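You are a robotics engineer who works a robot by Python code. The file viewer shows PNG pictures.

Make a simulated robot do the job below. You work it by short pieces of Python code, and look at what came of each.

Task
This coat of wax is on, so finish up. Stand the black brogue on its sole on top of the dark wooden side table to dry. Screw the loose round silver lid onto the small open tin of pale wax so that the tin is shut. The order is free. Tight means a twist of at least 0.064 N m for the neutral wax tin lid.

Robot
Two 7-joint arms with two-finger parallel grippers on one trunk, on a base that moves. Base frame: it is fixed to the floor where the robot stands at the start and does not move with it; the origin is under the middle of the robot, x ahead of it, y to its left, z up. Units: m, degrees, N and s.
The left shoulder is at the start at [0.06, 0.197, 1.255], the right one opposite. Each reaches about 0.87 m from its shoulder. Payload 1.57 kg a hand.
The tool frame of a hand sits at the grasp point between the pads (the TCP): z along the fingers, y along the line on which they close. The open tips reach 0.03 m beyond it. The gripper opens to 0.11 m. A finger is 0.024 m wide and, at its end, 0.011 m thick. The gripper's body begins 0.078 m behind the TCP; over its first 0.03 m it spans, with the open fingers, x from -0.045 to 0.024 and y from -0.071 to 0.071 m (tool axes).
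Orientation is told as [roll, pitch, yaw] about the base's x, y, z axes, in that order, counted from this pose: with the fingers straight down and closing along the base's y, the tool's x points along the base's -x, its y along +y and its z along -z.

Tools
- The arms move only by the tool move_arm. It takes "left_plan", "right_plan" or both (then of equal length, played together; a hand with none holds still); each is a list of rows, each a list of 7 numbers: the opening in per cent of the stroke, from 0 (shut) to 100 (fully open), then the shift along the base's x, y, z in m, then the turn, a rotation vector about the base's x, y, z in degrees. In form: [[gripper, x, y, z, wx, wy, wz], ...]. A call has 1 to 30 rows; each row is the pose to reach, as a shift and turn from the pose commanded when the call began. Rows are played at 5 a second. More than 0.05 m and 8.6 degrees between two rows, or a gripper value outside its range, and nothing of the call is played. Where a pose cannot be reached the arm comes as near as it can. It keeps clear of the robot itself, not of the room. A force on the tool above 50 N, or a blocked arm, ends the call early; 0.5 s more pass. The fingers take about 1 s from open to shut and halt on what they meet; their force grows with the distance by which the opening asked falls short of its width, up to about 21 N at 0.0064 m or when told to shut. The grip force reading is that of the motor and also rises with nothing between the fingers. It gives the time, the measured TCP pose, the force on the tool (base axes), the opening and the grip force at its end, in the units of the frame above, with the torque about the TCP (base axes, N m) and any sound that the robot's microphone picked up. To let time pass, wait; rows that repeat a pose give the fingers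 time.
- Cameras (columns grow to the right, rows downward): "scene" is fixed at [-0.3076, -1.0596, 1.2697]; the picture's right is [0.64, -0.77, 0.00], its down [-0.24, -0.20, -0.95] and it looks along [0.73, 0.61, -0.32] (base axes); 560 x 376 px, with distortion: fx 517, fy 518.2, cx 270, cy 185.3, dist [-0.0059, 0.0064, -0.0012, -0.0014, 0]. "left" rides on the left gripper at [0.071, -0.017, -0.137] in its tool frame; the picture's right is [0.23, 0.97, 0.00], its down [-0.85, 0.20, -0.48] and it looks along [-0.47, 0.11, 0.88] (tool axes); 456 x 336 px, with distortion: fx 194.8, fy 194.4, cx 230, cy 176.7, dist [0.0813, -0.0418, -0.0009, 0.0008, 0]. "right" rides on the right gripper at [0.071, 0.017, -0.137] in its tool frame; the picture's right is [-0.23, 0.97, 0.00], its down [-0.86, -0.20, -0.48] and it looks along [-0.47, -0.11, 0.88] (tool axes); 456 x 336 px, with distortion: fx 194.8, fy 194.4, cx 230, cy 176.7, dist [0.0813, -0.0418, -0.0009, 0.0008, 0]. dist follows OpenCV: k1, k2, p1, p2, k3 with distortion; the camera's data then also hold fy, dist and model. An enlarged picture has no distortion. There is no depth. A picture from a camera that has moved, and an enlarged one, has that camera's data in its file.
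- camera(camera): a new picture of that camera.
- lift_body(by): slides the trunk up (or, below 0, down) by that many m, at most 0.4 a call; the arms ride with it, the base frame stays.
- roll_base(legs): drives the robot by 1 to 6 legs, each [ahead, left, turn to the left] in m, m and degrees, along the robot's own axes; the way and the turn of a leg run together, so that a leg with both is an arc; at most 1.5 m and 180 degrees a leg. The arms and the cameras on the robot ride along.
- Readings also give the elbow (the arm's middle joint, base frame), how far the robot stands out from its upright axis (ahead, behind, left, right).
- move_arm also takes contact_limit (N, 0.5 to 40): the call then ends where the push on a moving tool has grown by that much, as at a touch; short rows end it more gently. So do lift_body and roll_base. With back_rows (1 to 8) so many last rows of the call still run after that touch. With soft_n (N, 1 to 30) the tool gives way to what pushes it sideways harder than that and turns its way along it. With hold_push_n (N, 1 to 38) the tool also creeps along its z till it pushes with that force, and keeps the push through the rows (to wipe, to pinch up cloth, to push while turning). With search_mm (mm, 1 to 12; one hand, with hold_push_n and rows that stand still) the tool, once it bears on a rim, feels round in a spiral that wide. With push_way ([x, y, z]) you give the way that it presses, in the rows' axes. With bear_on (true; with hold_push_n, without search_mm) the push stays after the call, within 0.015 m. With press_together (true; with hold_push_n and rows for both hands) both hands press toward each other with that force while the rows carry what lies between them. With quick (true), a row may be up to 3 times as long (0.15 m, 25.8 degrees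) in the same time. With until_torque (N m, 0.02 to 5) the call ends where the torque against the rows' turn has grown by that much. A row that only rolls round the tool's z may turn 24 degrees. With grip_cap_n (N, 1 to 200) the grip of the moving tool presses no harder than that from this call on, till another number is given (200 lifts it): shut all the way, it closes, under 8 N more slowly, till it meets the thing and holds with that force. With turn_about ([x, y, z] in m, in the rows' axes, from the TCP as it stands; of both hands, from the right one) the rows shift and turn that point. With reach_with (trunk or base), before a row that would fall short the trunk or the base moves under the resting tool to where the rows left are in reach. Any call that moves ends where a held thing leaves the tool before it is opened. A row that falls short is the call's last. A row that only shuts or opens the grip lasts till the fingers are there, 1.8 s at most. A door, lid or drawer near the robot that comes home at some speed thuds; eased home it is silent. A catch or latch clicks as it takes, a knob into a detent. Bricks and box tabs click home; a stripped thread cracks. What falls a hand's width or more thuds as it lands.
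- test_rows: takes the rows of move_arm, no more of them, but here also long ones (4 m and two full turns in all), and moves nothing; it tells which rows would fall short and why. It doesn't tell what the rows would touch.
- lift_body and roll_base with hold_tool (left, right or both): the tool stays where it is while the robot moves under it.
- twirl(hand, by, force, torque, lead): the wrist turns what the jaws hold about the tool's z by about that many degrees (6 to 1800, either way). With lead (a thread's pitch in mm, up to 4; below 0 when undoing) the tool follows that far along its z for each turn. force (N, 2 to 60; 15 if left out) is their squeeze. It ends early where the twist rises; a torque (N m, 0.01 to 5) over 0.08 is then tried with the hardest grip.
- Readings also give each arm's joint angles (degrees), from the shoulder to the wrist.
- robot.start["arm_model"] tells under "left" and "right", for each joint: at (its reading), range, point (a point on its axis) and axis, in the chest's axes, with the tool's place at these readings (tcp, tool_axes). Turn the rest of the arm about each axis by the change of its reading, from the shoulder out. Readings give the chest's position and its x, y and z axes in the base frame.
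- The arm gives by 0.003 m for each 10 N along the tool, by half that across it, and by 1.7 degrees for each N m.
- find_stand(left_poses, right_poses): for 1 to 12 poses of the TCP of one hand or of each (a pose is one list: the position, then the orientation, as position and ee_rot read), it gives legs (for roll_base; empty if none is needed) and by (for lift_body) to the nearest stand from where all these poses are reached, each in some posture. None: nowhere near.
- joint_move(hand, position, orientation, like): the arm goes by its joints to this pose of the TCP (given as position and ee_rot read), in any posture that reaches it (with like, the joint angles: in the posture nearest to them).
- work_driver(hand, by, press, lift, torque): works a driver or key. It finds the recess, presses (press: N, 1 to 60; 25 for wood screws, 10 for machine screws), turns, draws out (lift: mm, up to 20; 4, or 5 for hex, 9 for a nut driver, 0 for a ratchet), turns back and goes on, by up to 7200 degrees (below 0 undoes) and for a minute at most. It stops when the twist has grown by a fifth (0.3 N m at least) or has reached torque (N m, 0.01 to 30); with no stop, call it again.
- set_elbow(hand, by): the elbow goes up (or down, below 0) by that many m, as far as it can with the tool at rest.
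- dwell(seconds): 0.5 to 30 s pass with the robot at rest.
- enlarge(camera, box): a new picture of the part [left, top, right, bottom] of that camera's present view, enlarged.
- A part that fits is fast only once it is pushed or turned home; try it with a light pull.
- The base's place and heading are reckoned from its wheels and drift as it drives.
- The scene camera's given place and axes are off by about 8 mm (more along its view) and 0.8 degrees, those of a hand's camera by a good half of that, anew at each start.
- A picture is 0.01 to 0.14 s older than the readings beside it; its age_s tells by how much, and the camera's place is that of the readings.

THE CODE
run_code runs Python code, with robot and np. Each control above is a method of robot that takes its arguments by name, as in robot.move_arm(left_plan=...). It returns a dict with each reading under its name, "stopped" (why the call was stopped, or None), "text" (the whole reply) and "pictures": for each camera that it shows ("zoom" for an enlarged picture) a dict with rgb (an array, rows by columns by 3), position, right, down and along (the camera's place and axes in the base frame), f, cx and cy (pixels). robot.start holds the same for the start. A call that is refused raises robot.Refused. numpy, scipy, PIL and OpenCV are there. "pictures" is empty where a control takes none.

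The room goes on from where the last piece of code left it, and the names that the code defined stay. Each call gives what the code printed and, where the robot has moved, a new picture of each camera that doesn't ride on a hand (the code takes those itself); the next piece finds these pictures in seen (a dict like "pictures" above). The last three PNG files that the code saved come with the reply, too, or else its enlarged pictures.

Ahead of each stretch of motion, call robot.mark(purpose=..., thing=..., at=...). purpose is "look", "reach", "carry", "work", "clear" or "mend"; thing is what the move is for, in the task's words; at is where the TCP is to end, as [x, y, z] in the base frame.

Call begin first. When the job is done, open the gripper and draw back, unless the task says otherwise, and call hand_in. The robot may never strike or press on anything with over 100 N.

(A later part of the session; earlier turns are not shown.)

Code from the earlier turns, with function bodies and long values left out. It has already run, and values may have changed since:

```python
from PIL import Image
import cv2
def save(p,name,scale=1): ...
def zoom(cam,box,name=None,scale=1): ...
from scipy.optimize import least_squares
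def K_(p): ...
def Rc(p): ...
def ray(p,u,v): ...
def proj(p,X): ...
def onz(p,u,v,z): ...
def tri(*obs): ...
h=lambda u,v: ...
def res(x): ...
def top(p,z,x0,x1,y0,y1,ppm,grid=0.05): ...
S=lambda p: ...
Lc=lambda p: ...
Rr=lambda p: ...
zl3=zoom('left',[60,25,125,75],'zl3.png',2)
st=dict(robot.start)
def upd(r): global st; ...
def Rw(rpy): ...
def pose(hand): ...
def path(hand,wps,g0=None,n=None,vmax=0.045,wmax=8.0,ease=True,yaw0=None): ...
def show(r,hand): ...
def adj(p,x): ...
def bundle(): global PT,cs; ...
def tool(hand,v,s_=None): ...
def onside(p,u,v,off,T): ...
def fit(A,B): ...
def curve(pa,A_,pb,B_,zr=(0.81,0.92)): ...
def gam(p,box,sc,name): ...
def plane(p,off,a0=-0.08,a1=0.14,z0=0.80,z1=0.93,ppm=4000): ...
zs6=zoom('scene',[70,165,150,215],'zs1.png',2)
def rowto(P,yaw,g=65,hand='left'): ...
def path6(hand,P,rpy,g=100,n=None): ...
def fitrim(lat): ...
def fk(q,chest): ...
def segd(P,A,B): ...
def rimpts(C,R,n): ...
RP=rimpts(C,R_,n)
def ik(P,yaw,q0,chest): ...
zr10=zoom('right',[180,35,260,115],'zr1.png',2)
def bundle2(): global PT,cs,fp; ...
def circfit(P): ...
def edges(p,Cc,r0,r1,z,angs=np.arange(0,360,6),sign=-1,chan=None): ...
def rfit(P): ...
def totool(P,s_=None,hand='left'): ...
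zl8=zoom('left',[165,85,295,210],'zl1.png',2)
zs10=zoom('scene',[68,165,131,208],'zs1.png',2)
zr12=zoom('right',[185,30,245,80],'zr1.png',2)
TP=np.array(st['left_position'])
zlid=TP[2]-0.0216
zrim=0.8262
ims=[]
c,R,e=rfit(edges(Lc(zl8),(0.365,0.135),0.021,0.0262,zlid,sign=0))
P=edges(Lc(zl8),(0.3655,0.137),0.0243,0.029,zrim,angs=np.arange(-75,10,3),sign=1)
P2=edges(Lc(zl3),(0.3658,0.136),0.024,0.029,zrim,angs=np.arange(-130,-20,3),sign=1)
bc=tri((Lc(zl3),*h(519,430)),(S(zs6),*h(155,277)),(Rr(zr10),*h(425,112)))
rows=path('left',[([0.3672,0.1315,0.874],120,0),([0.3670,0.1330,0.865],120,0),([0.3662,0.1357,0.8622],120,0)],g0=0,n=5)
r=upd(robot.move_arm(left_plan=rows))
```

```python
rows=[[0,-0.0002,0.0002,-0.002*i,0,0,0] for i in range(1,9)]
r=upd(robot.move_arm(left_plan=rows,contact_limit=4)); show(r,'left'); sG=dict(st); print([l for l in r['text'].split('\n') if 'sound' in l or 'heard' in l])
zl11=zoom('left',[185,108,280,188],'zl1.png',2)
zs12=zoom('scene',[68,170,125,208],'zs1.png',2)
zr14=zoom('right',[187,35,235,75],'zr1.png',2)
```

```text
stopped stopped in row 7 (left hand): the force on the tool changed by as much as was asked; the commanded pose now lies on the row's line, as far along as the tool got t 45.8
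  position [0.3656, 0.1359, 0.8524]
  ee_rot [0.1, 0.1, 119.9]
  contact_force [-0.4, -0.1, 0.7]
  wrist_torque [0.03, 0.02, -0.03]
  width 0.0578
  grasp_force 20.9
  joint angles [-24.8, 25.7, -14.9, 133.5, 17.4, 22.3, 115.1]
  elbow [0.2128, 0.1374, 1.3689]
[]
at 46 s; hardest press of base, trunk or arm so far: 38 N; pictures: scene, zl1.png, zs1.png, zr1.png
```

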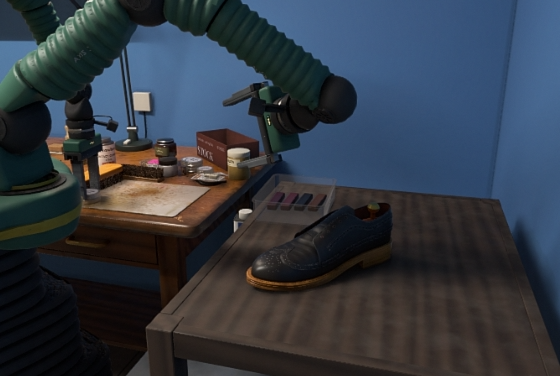

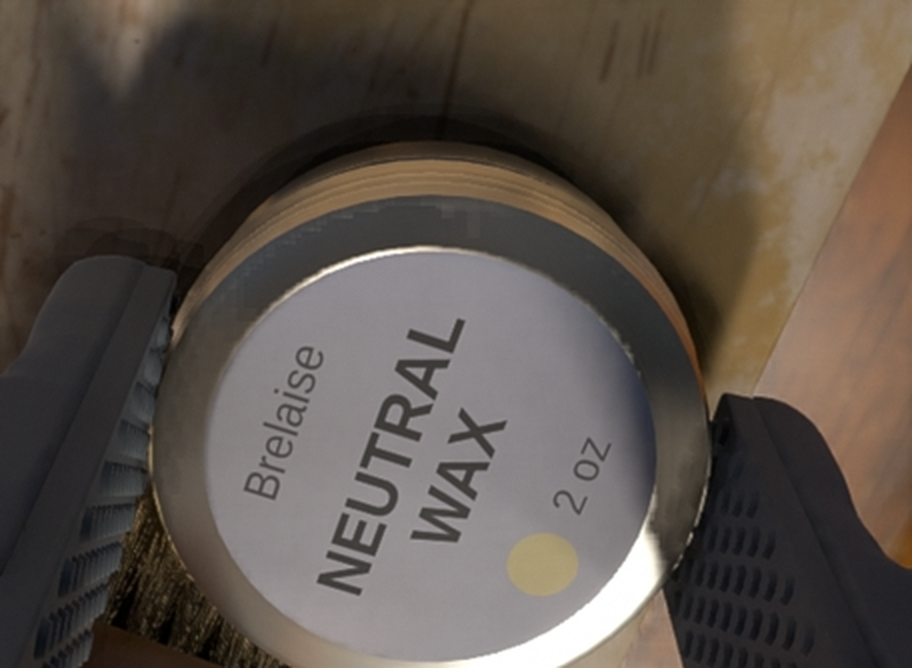

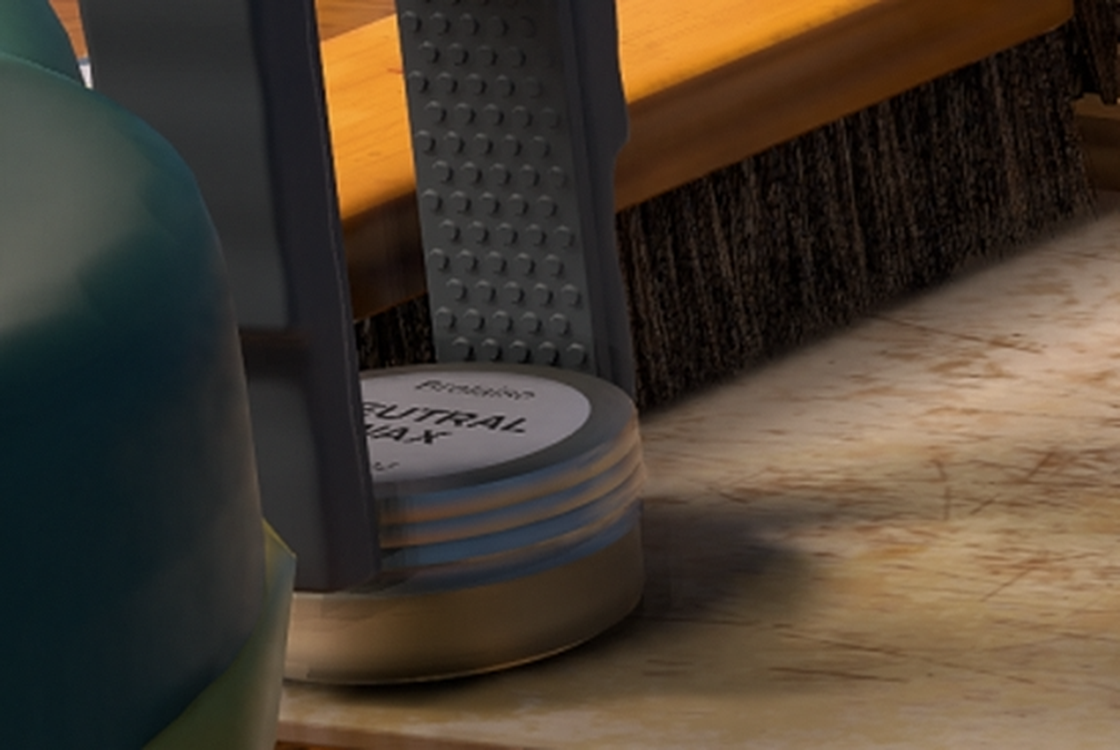

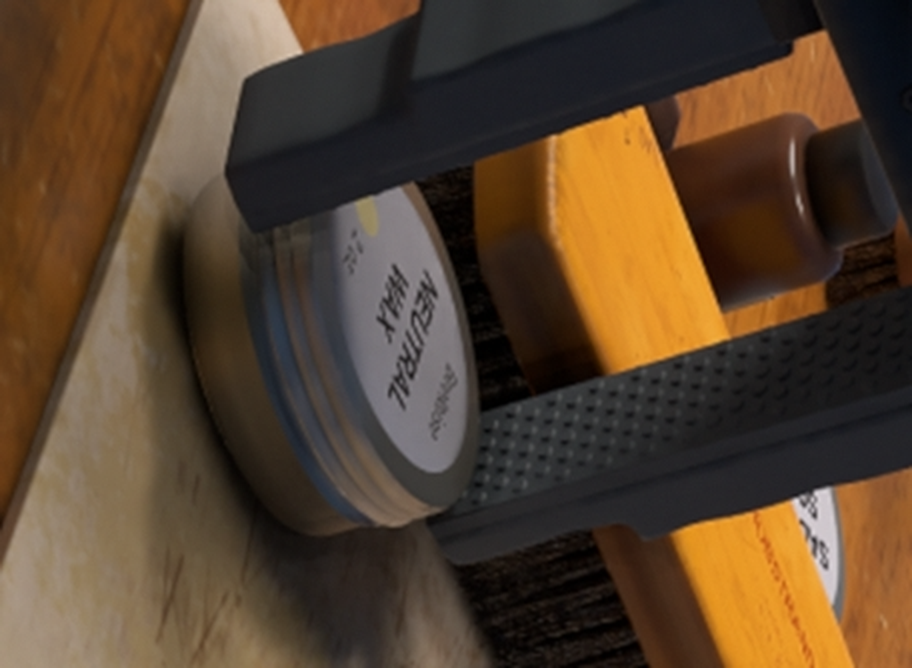

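```python
robot.mark(purpose='work',thing='loose round silver lid on the wax tin',at=[0.3773,0.1127,0.85])
p,e=pose('left')
rows=path('left',[([0.3773,0.1127,p[2]],e[2],0)],g0=0,n=4)
r=upd(robot.move_arm(left_plan=rows)); show(r,'left'); sH=dict(st)
zs13=zoom('scene',[72,170,129,208],'zs0.png',2)
zr15=zoom('right',[183,40,231,80],'zr0.png',2)
angs=np.r_[2,7,np.arange(19,286,12)]
rows=[[0,0,0,0,0,0,-float(a)] for a in angs]
print(len(rows),robot.test_rows(left_plan=rows)['text'])
```

```text
stopped None t 47.0
  position [0.3769, 0.1131, 0.8517]
  ee_rot [0.0, 0.0, 119.9]
  contact_force [0.0, 0.3, -0.6]
  wrist_torque [-0.01, 0.0, 0.01]
  width 0.0578
  grasp_force 21.0
  joint angles [-28.7, 27.4, -15.4, 130.0, 17.3, 24.3, 119.0]
  elbow [0.2148, 0.124, 1.3636]
25 every row is in reach
at 47 s; hardest press of base, trunk or arm so far: 38 N; pictures: scene, zs0.png, zr0.png
```

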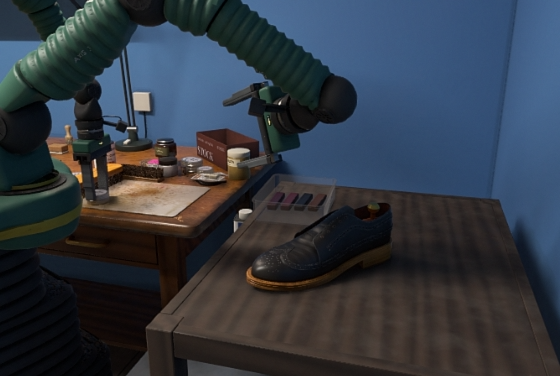

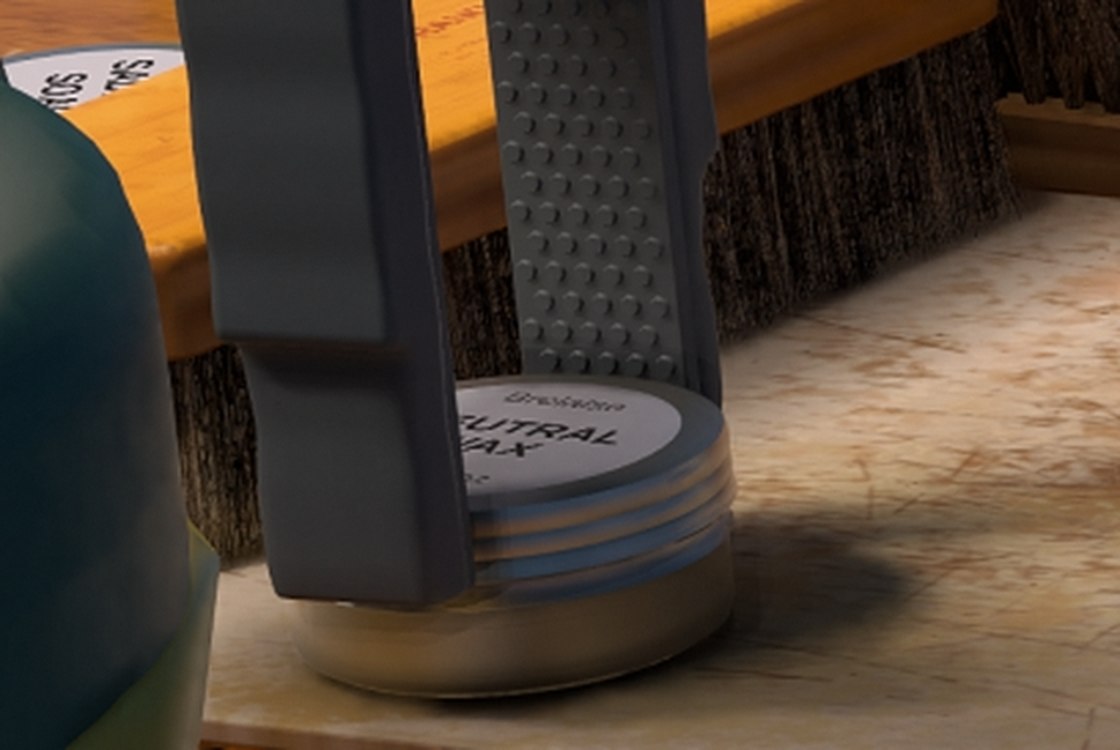

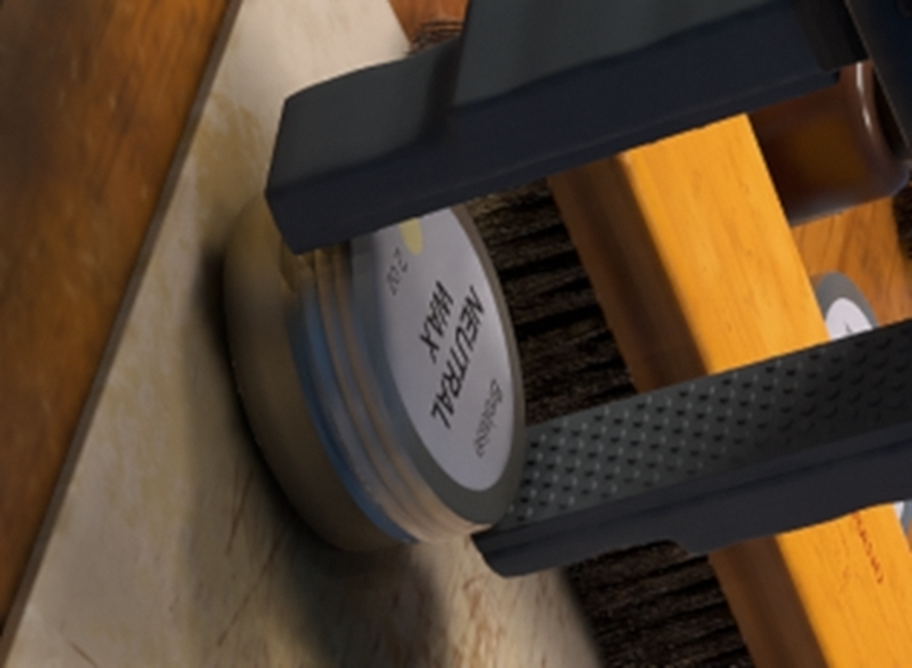

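```python
r=upd(robot.move_arm(left_plan=rows,hold_push_n=12,until_torque=0.13)); print(r['text']); sI=dict(st)
zl12=zoom('left',[165,85,295,210],'zl1.png',2)
zs14=zoom('scene',[72,170,129,208],'zs1.png',2)
zr16=zoom('right',[183,40,231,80],'zr1.png',2)
```

```text
time: 53.2
left_position: [0.378, 0.1107, 0.8502]
left_ee_rot: [0.0, 0.1, -162.7]
left_contact_force: [0.7, -0.6, 11.4]
left_wrist_torque: [0.0, 0.05, 0.08]
left_width: 0.0578
left_grasp_force: 20.8
left_joint angles: [28.5, 38.5, 49.6, 129.7, -54.2, 35.7, -100.4]
left_elbow: [0.2584, 0.2751, 1.333]
right_position: [0.3914, -0.3982, 1.0602]
right_ee_rot: [69.8, 0.1, -10.0]
right_contact_force: [-0.2, -0.6, 0.6]
right_wrist_torque: [0.05, -0.03, 0.0]
right_width: 0.1102
right_grasp_force: 0.0
right_joint angles: [61.9, 45.2, 9.6, 81.4, 40.1, 106.7, -49.6]
right_elbow: [0.1825, -0.4069, 1.2998]
left joints allow a turn about the tool's z of: [80.0, -280.0]
trunk travel left (down, up): [-0.599, 0.391]
robot x, y, heading: [0.0008, 0.0037, 0.0]
stands out: [0.465, 0.323, 0.341, 0.675]
chest position: [0.0012, -0.0015, 1.104]
chest axes: [[1.0, 0.0008, -0.0011], [-0.0008, 1.0, 0.0018], [0.0011, -0.0018, 1.0]]
hardest press of base, trunk or arm so far: 38 N
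stops so far: 1
at 53 s; hardest press of base, trunk or arm so far: 38 N; pictures: scene, zl1.png, zs1.png, zr1.png
```

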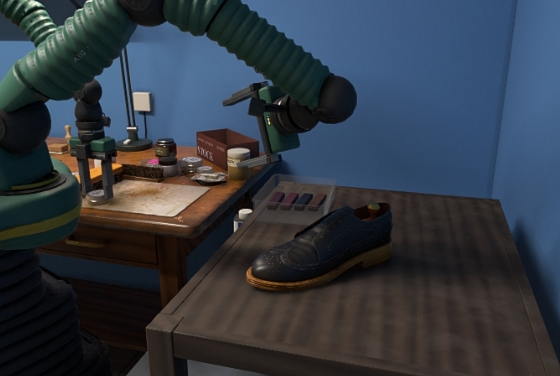

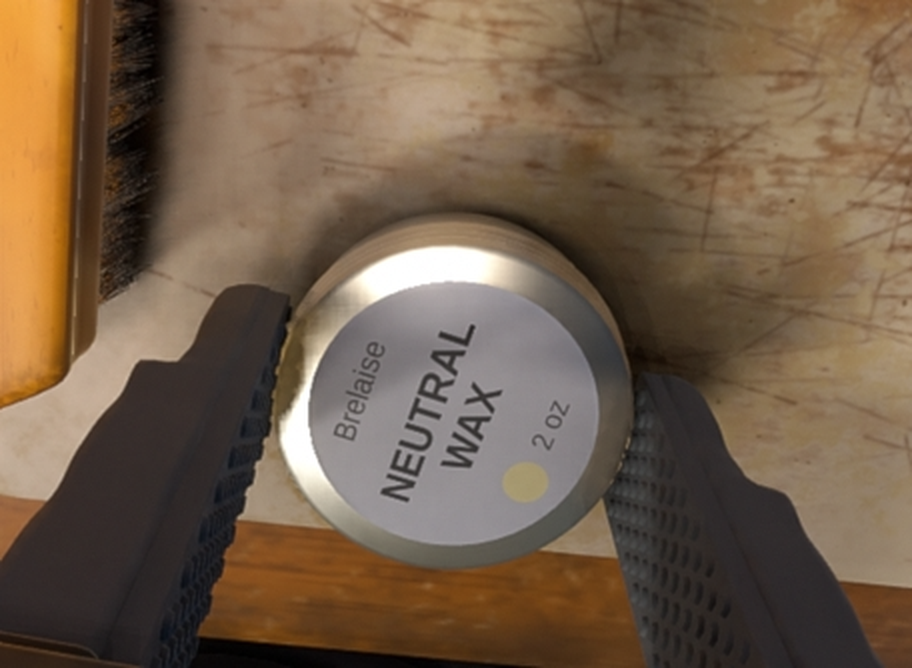

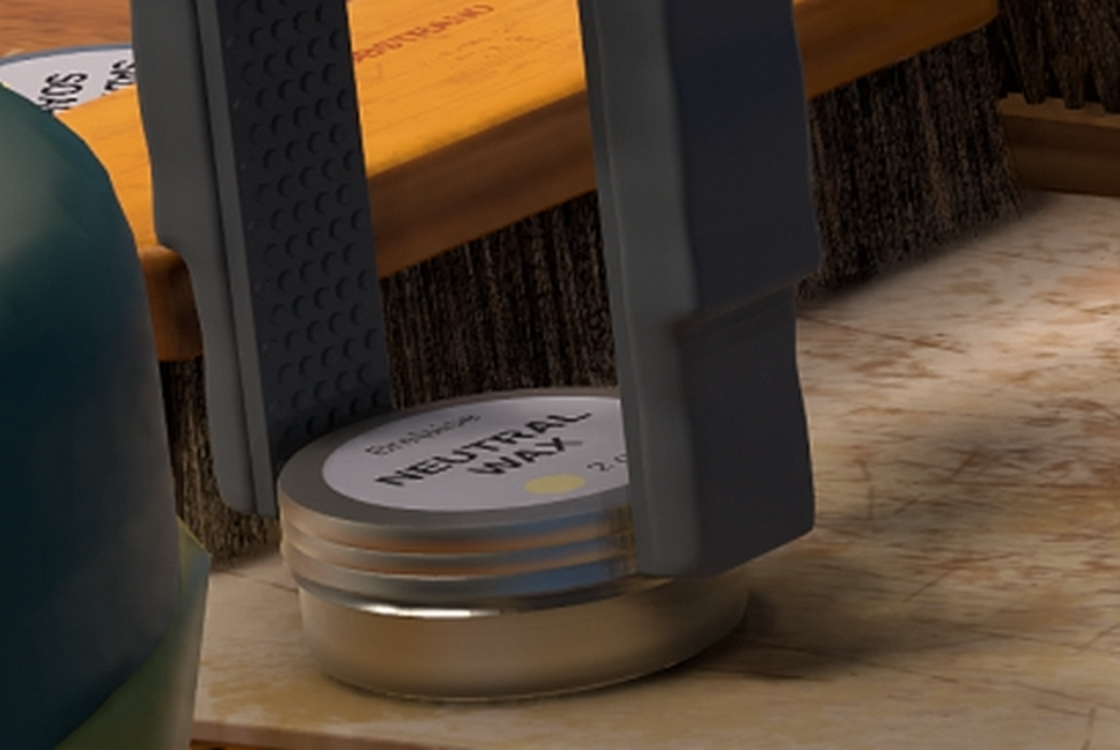

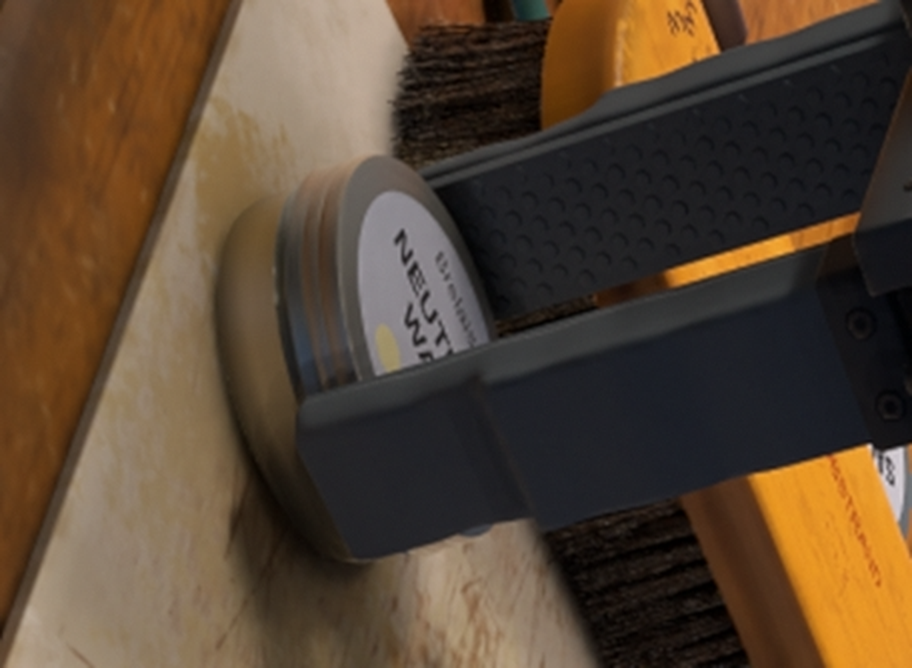

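```python
r=upd(robot.dwell(seconds=1.0)); print(r['text'])
```

```text
time: 54.2
left_position: [0.3779, 0.1107, 0.8502]
left_ee_rot: [-0.1, 0.2, -163.0]
left_contact_force: [0.3, -0.2, 11.9]
left_mean force: [0.82, -0.35, 12.11]
left_wrist_torque: [-0.03, 0.03, 0.02]
left_width: 0.0578
left_grasp_force: 20.7
left_joint angles: [28.5, 38.6, 49.6, 129.7, -54.2, 35.8, -100.6]
left_elbow: [0.2579, 0.2753, 1.3323]
right_position: [0.3909, -0.3999, 1.059]
right_ee_rot: [69.8, 0.0, -10.0]
right_contact_force: [0.7, 1.0, -0.5]
right_mean force: [-0.01, -0.02, 0.04]
right_wrist_torque: [0.02, 0.0, 0.0]
right_width: 0.1102
right_grasp_force: 0.0
right_joint angles: [61.9, 45.2, 9.6, 81.4, 40.1, 106.7, -49.6]
right_elbow: [0.1825, -0.4069, 1.2998]
trunk travel left (down, up): [-0.599, 0.391]
robot x, y, heading: [0.0008, 0.0037, 0.0]
stands out: [0.465, 0.323, 0.34, 0.675]
chest position: [0.0011, -0.0016, 1.104]
chest axes: [[1.0, 0.0008, -0.0009], [-0.0008, 1.0, 0.0019], [0.0009, -0.0019, 1.0]]
hardest press of base, trunk or arm so far: 38 N
stops so far: 1
at 54 s; hardest press of base, trunk or arm so far: 38 N; pictures: scene
```

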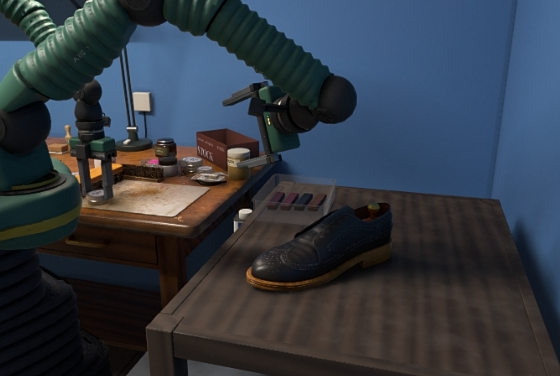

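```python
rows=[[0,0,0,0,0,0,-float(a)] for a in np.r_[1,np.arange(4,69,4)]]
print(robot.test_rows(left_plan=rows)['text'])
r=upd(robot.move_arm(left_plan=rows,hold_push_n=18,until_torque=0.12)); print(r['text']); sJ=dict(st)
zl13=zoom('left',[165,85,295,210],'zl1.png',2)
zs15=zoom('scene',[72,170,129,208],'zs1.png',2)
zr17=zoom('right',[183,40,231,80],'zr1.png',2)
```

```text
every row is in reach
time: 55.4
left_position: [0.3792, 0.113, 0.8502]
left_ee_rot: [-0.2, 0.0, -166.5]
left_contact_force: [0.6, 0.6, 1.5]
left_wrist_torque: [-0.03, 0.0, -0.02]
left_width: 0.0578
left_grasp_force: 20.4
left_joint angles: [29.0, 38.9, 50.4, 129.5, -54.5, 36.6, -103.9]
left_elbow: [0.2594, 0.2752, 1.3293]
right_position: [0.3908, -0.398, 1.0591]
right_ee_rot: [69.8, 0.1, -10.0]
right_contact_force: [0.1, 0.4, 0.0]
right_wrist_torque: [0.03, 0.03, 0.01]
right_width: 0.1102
right_grasp_force: 0.1
right_joint angles: [61.9, 45.1, 9.6, 81.4, 40.1, 106.8, -49.6]
right_elbow: [0.1791, -0.4095, 1.2957]
left joints allow a turn about the tool's z of: [80.0, -290.0]
trunk travel left (down, up): [-0.599, 0.391]
robot x, y, heading: [0.0008, 0.0037, 0.0]
stands out: [0.469, 0.323, 0.344, 0.674]
chest position: [0.0026, -0.0003, 1.1022]
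chest axes: [[1.0, 0.0008, -0.002], [-0.0008, 1.0, 0.0012], [0.002, -0.0012, 1.0]]
hardest press of base, trunk or arm so far: 38 N
stops so far: 1
stopped in row 3 (left hand): the torque grew by the amount asked; the commanded pose is now the measured one
at 55 s; hardest press of base, trunk or arm so far: 38 N; pictures: scene, zl1.png, zs1.png, zr1.png
```

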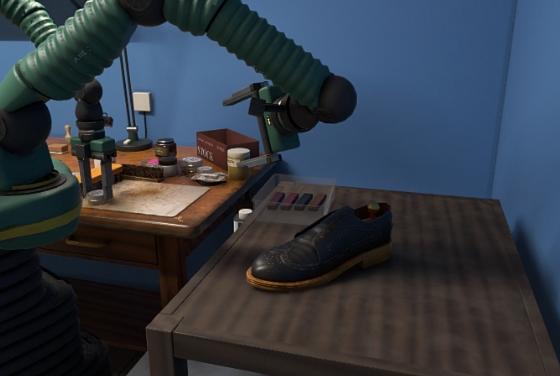

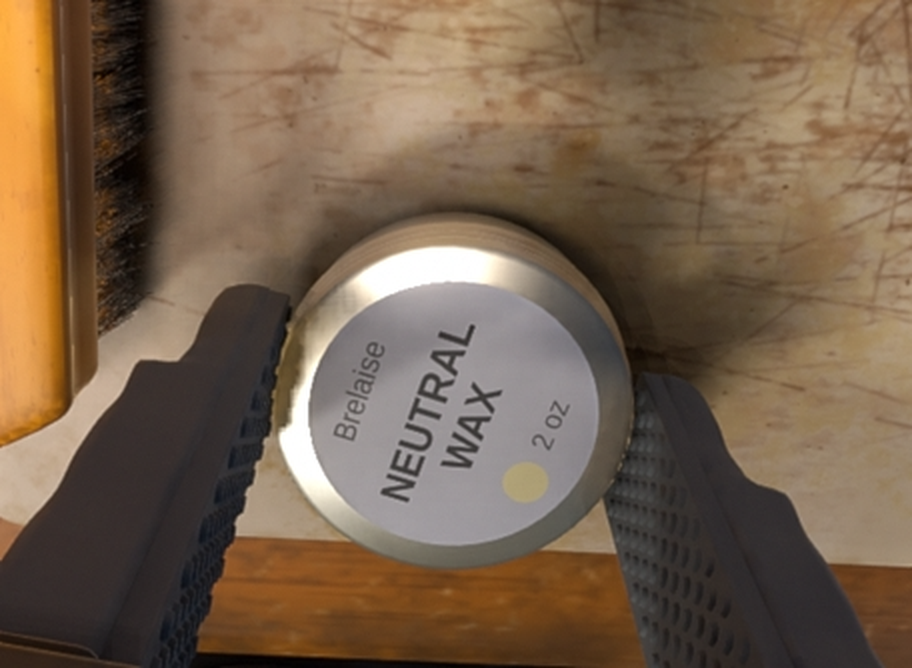

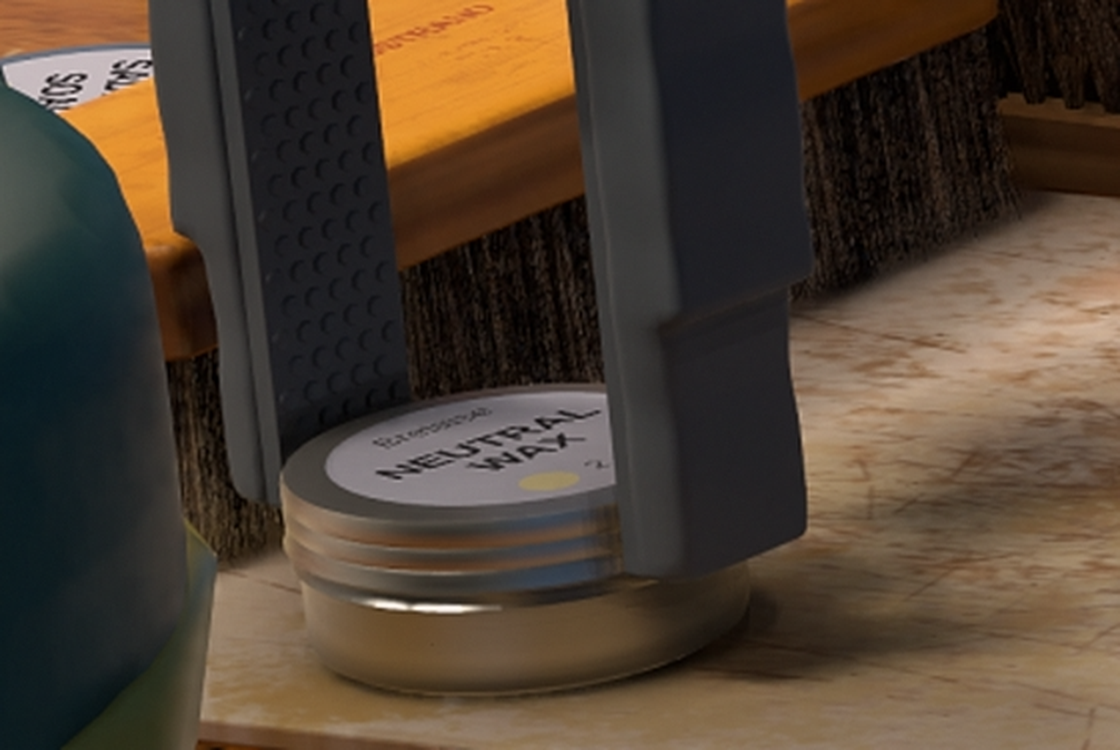

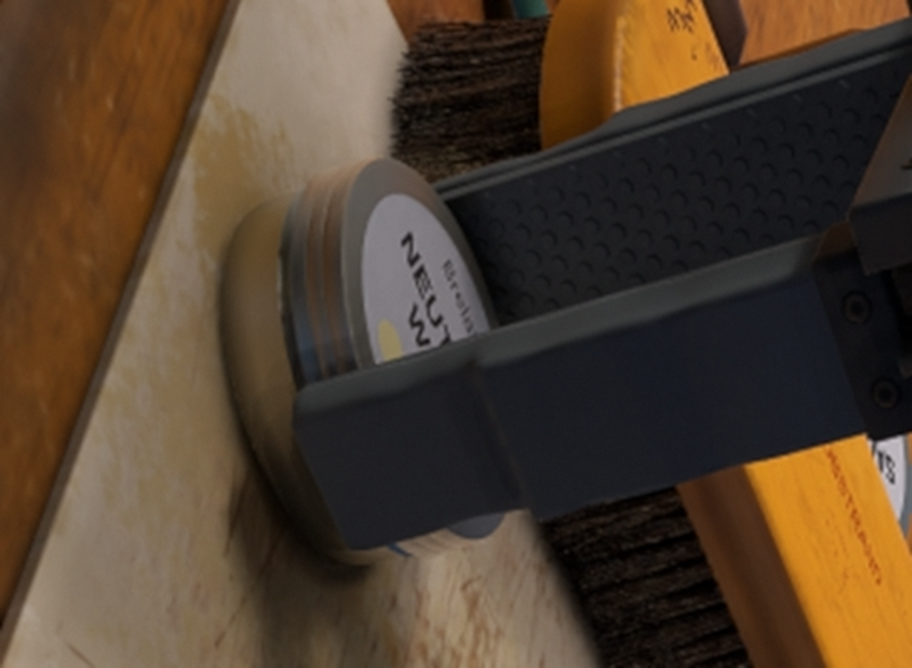

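```python
a=zoom('scene',[82,184,114,206],'zs1.png',2)
b=zoom('scene',[180,150,212,180],'zs2.png',2)
c=zoom('right',[190,50,216,74],'zr1.png',2)
```

```text
at 55 s; hardest press of base, trunk or arm so far: 38 N; pictures: zs1.png, zs2.png, zr1.png
```

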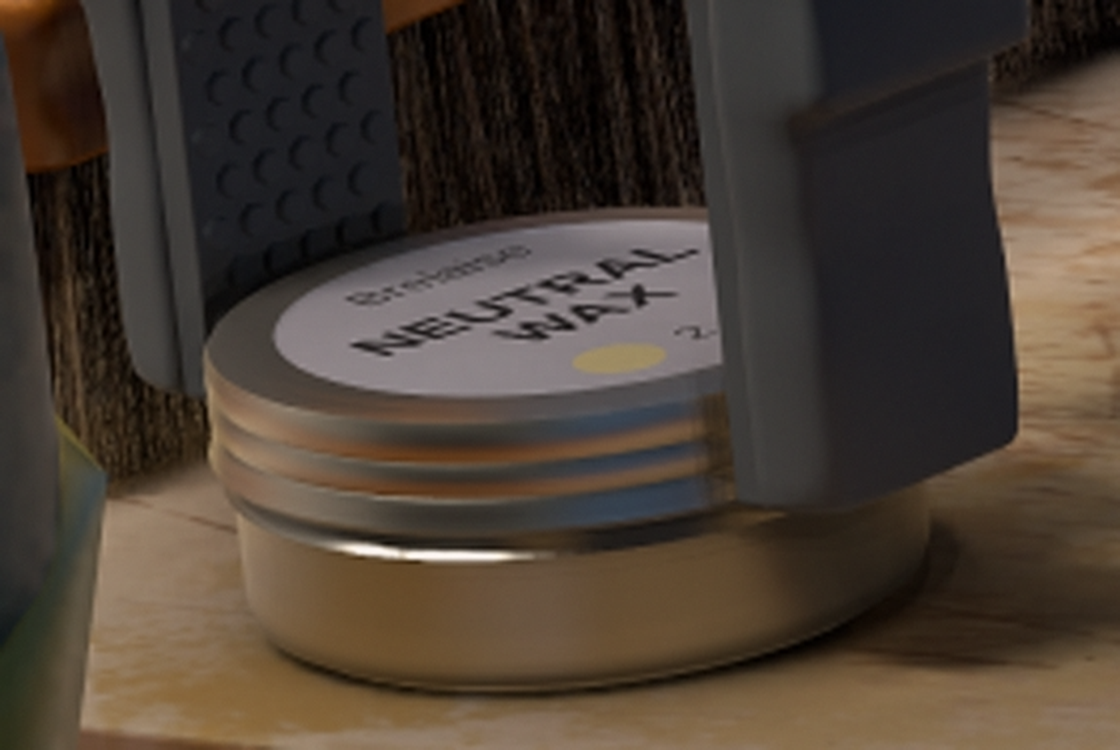

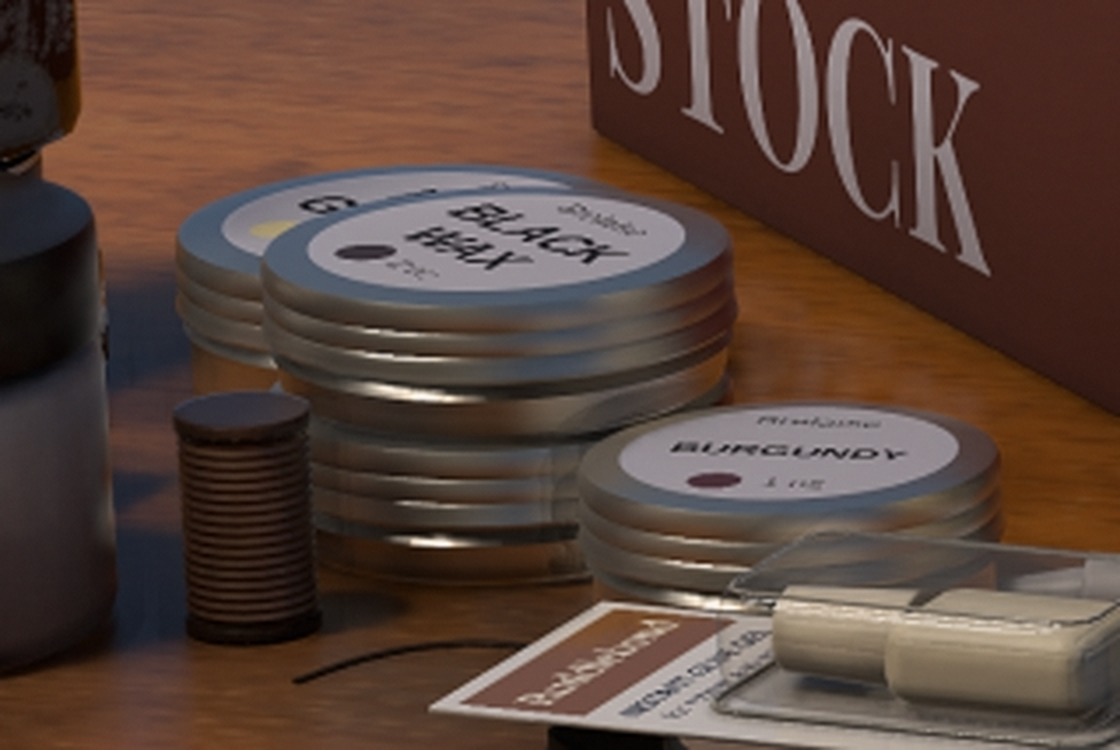

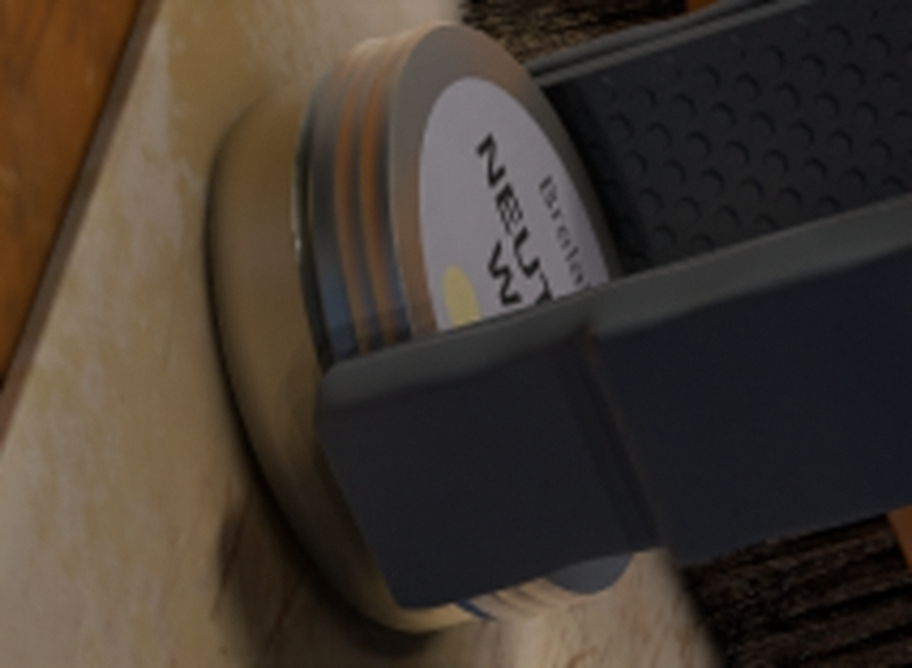

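```python
rows=[[0,0,0,0,0,0,-float(a)] for a in np.r_[0.1,0.3,1,2.5,5,np.arange(8,49,4)]]
r=upd(robot.move_arm(left_plan=rows,hold_push_n=15,until_torque=0.16)); print(r['text']); sK=dict(st)
a2=zoom('scene',[82,184,114,206],'zs1.png',2)
c2=zoom('right',[190,50,216,74],'zr1.png',2)
zl14=zoom('left',[165,85,295,210],'zl1.png',2)
```

```text
time: 61.7
left_position: [0.3783, 0.1097, 0.8496]
left_ee_rot: [-0.2, -0.1, 145.4]
left_contact_force: [-0.4, 1.6, 16.2]
left_wrist_torque: [-0.03, 0.03, 0.14]
left_width: 0.0578
left_grasp_force: 21.3
left_joint angles: [34.5, 44.5, 57.7, 129.3, -62.3, 42.2, -146.1]
left_elbow: [0.2671, 0.3039, 1.3119]
right_position: [0.3912, -0.3987, 1.06]
right_ee_rot: [69.8, 0.0, -10.0]
right_contact_force: [-0.9, -0.9, 0.5]
right_wrist_torque: [-0.05, -0.02, -0.01]
right_width: 0.1102
right_grasp_force: 0.1
right_joint angles: [61.9, 45.2, 9.6, 81.3, 40.1, 106.7, -49.6]
right_elbow: [0.1797, -0.4123, 1.2975]
left joints allow a turn about the tool's z of: [30.0, -330.0]
trunk travel left (down, up): [-0.599, 0.391]
robot x, y, heading: [0.0008, 0.0037, 0.0]
stands out: [0.469, 0.323, 0.374, 0.675]
chest position: [-0.0006, -0.0014, 1.1038]
chest axes: [[1.0, 0.0008, -0.0004], [-0.0008, 1.0, 0.0017], [0.0004, -0.0017, 1.0]]
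hardest press of base, trunk or arm so far: 38 N
stops so far: 1
at 62 s; hardest press of base, trunk or arm so far: 38 N; pictures: scene, zs1.png, zr1.png, zl1.png
```

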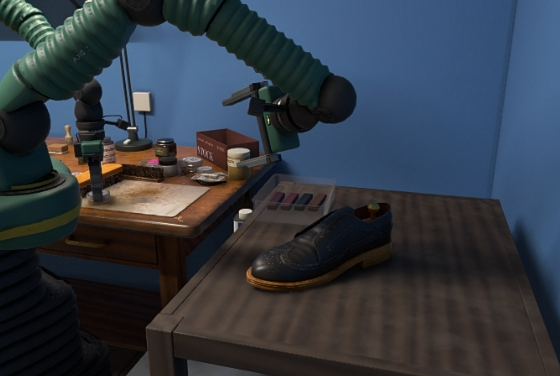

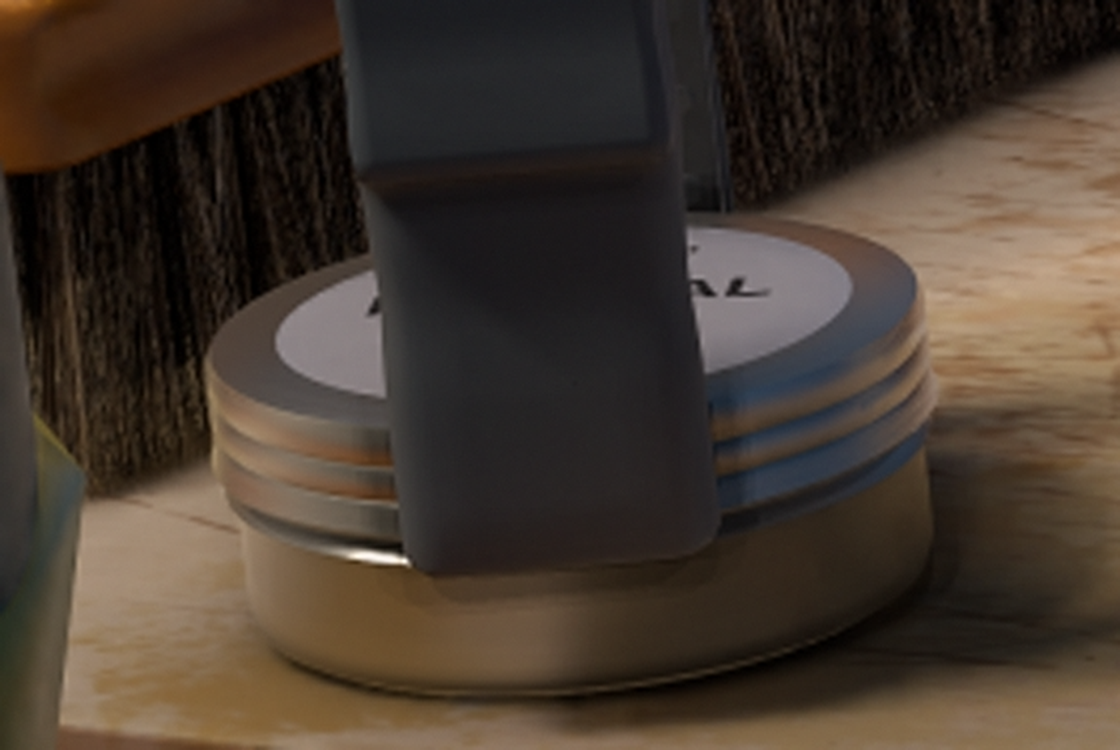

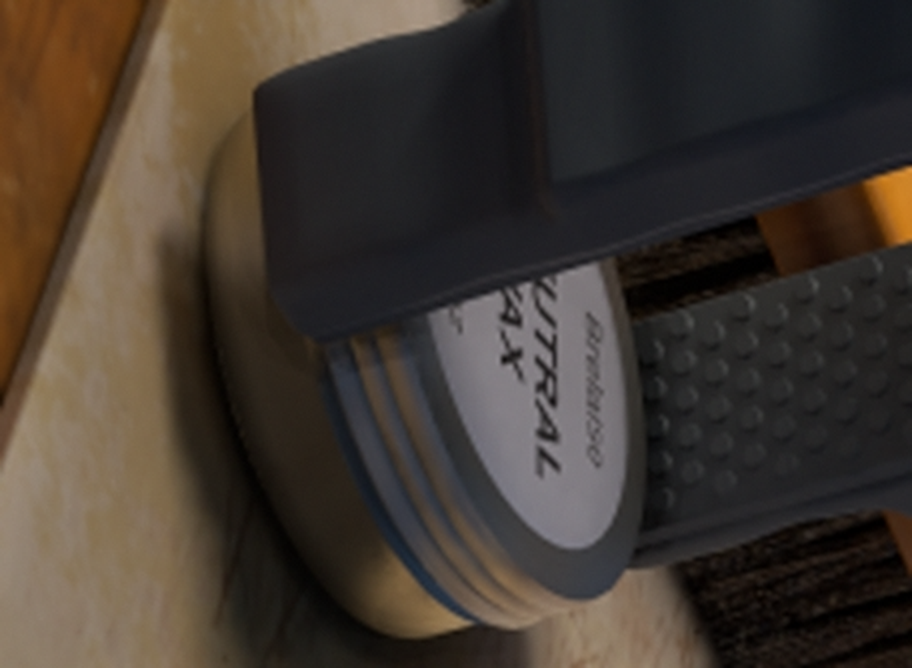

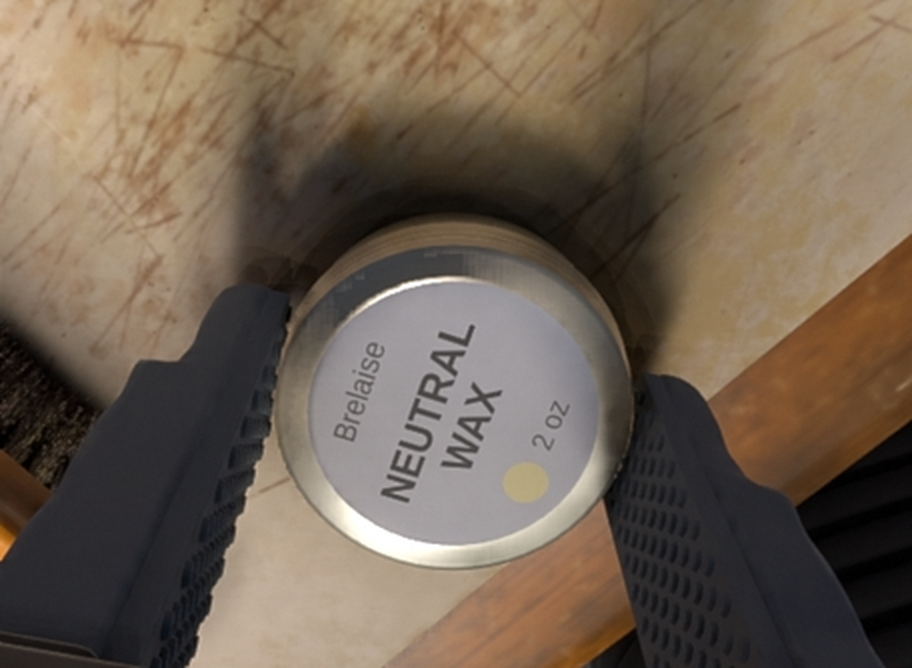

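```python
def prof(p,u0,u1,du=0):
    g=cv2.resize(p['rgb'].astype('f4'),None,fx=4,fy=4,interpolation=cv2.INTER_CUBIC); return g[:,2*u0+du:2*u1+du]
def shift(A,B,v0,v1):
    a_=np.gradient(A[2*v0:2*v1],axis=0); best=[]
    for d_ in range(-24,25):
        b_=np.gradient(B[2*v0+d_:2*v1+d_],axis=0); best.append((a_*b_).sum()/np.sqrt((a_**2).sum()*(b_**2).sum()))
    k=int(np.argmax(best)); y0,y1,y2=best[k-1:k+2]; return ((k-24)+0.5*(y0-y2)/(y0-2*y1+y2))/2,round(float(y1),2)
pxmm=a['f']*2/((np.array([0.378,0.111,0.815])-a['position'])@a['along'])/1000*0.95; print('px/mm',pxmm)
A=prof(a,300,370); B=prof(a2,300,370,du=6)
for nm,v0,v1 in [('label edge',360,400),('lid ribs',430,515),('bead',535,570),('tin foot',645,700)]:
    s_,q=shift(A,B,v0,v1); print(nm,round(s_,2),'px',round(s_/pxmm,3),'mm',q)
```

```text
px/mm 11.011515227868768
label edge 6.35 px 0.576 mm 0.81
lid ribs 7.59 px 0.689 mm 0.64
bead 6.05 px 0.549 mm 0.91
tin foot 5.98 px 0.543 mm 0.86
at 62 s; hardest press of base, trunk or arm so far: 38 N; pictures: none, as the robot has not moved
```

```python
p,e=pose('left'); q=np.array(st['left_joint angles']); ch=np.array(st['chest position'])
for dz in (0.04,0.08,0.125):
    q=ik(p+[0,0,dz],e[2],q,ch); pts,_=fk(q,ch); print(dz,pts[3].round(3),min(segd(RP,pts[3],pts[5]).min(),segd(RP,pts[1],pts[3]).min()).round(3))
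rows=[[0,0,0,0.0035,0,0,0],[70,0,0,0.0035,0,0,0]]+[[g,0,0,dz,0,0,0] for g,dz in [(70,0.014),(70,0.04),(80,0.072),(92,0.102),(100,0.12),(100,0.125)]]
t=robot.test_rows(left_plan=rows); print(t['text'])
robot.mark(purpose='clear',thing='wax tin',at=[float(p[0]),float(p[1]),0.97])
r=upd(robot.move_arm(left_plan=rows)); print(r['text'])
f1=zoom('scene',[60,140,260,230],'zs1.png',2)
f2=zoom('scene',[75,178,121,210],'zs2.png',2)
f3=zoom('scene',[230,170,420,300],'zs3.png',2)
```

```text
0.04 [0.233 0.282 1.348] 0.15
0.08 [0.197 0.259 1.377] 0.147
0.125 [0.157 0.234 1.398] 0.147
every row is in reach
time: 64.0
left_position: [0.3802, 0.1108, 0.9702]
left_ee_rot: [-0.1, -0.1, 145.4]
left_contact_force: [0.4, 0.1, 0.2]
left_wrist_torque: [-0.02, 0.0, -0.02]
left_width: 0.1096
left_grasp_force: 0.1
left_joint angles: [53.2, 34.7, 83.0, 125.7, -42.3, 57.4, -160.5]
left_elbow: [0.1956, 0.3192, 1.3557]
right_position: [0.392, -0.3989, 1.0592]
right_ee_rot: [69.8, 0.1, -10.0]
right_contact_force: [-1.2, 0.3, -0.1]
right_wrist_torque: [0.02, -0.02, 0.02]
right_width: 0.1102
right_grasp_force: 0.0
right_joint angles: [61.9, 45.3, 9.5, 81.4, 40.0, 106.7, -49.8]
right_elbow: [0.1787, -0.4103, 1.2997]
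left joints allow a turn about the tool's z of: [30.0, -360.0]
trunk travel left (down, up): [-0.599, 0.391]
robot x, y, heading: [0.0008, 0.0037, 0.0]
stands out: [0.47, 0.323, 0.393, 0.675]
chest position: [0.0018, -0.0007, 1.1041]
chest axes: [[1.0, 0.0008, -0.0018], [-0.0008, 1.0, 0.0014], [0.0018, -0.0014, 1.0]]
hardest press of base, trunk or arm so far: 38 N
stops so far: 1
at 64 s; hardest press of base, trunk or arm so far: 38 N; pictures: scene, zs1.png, zs2.png, zs3.png
```

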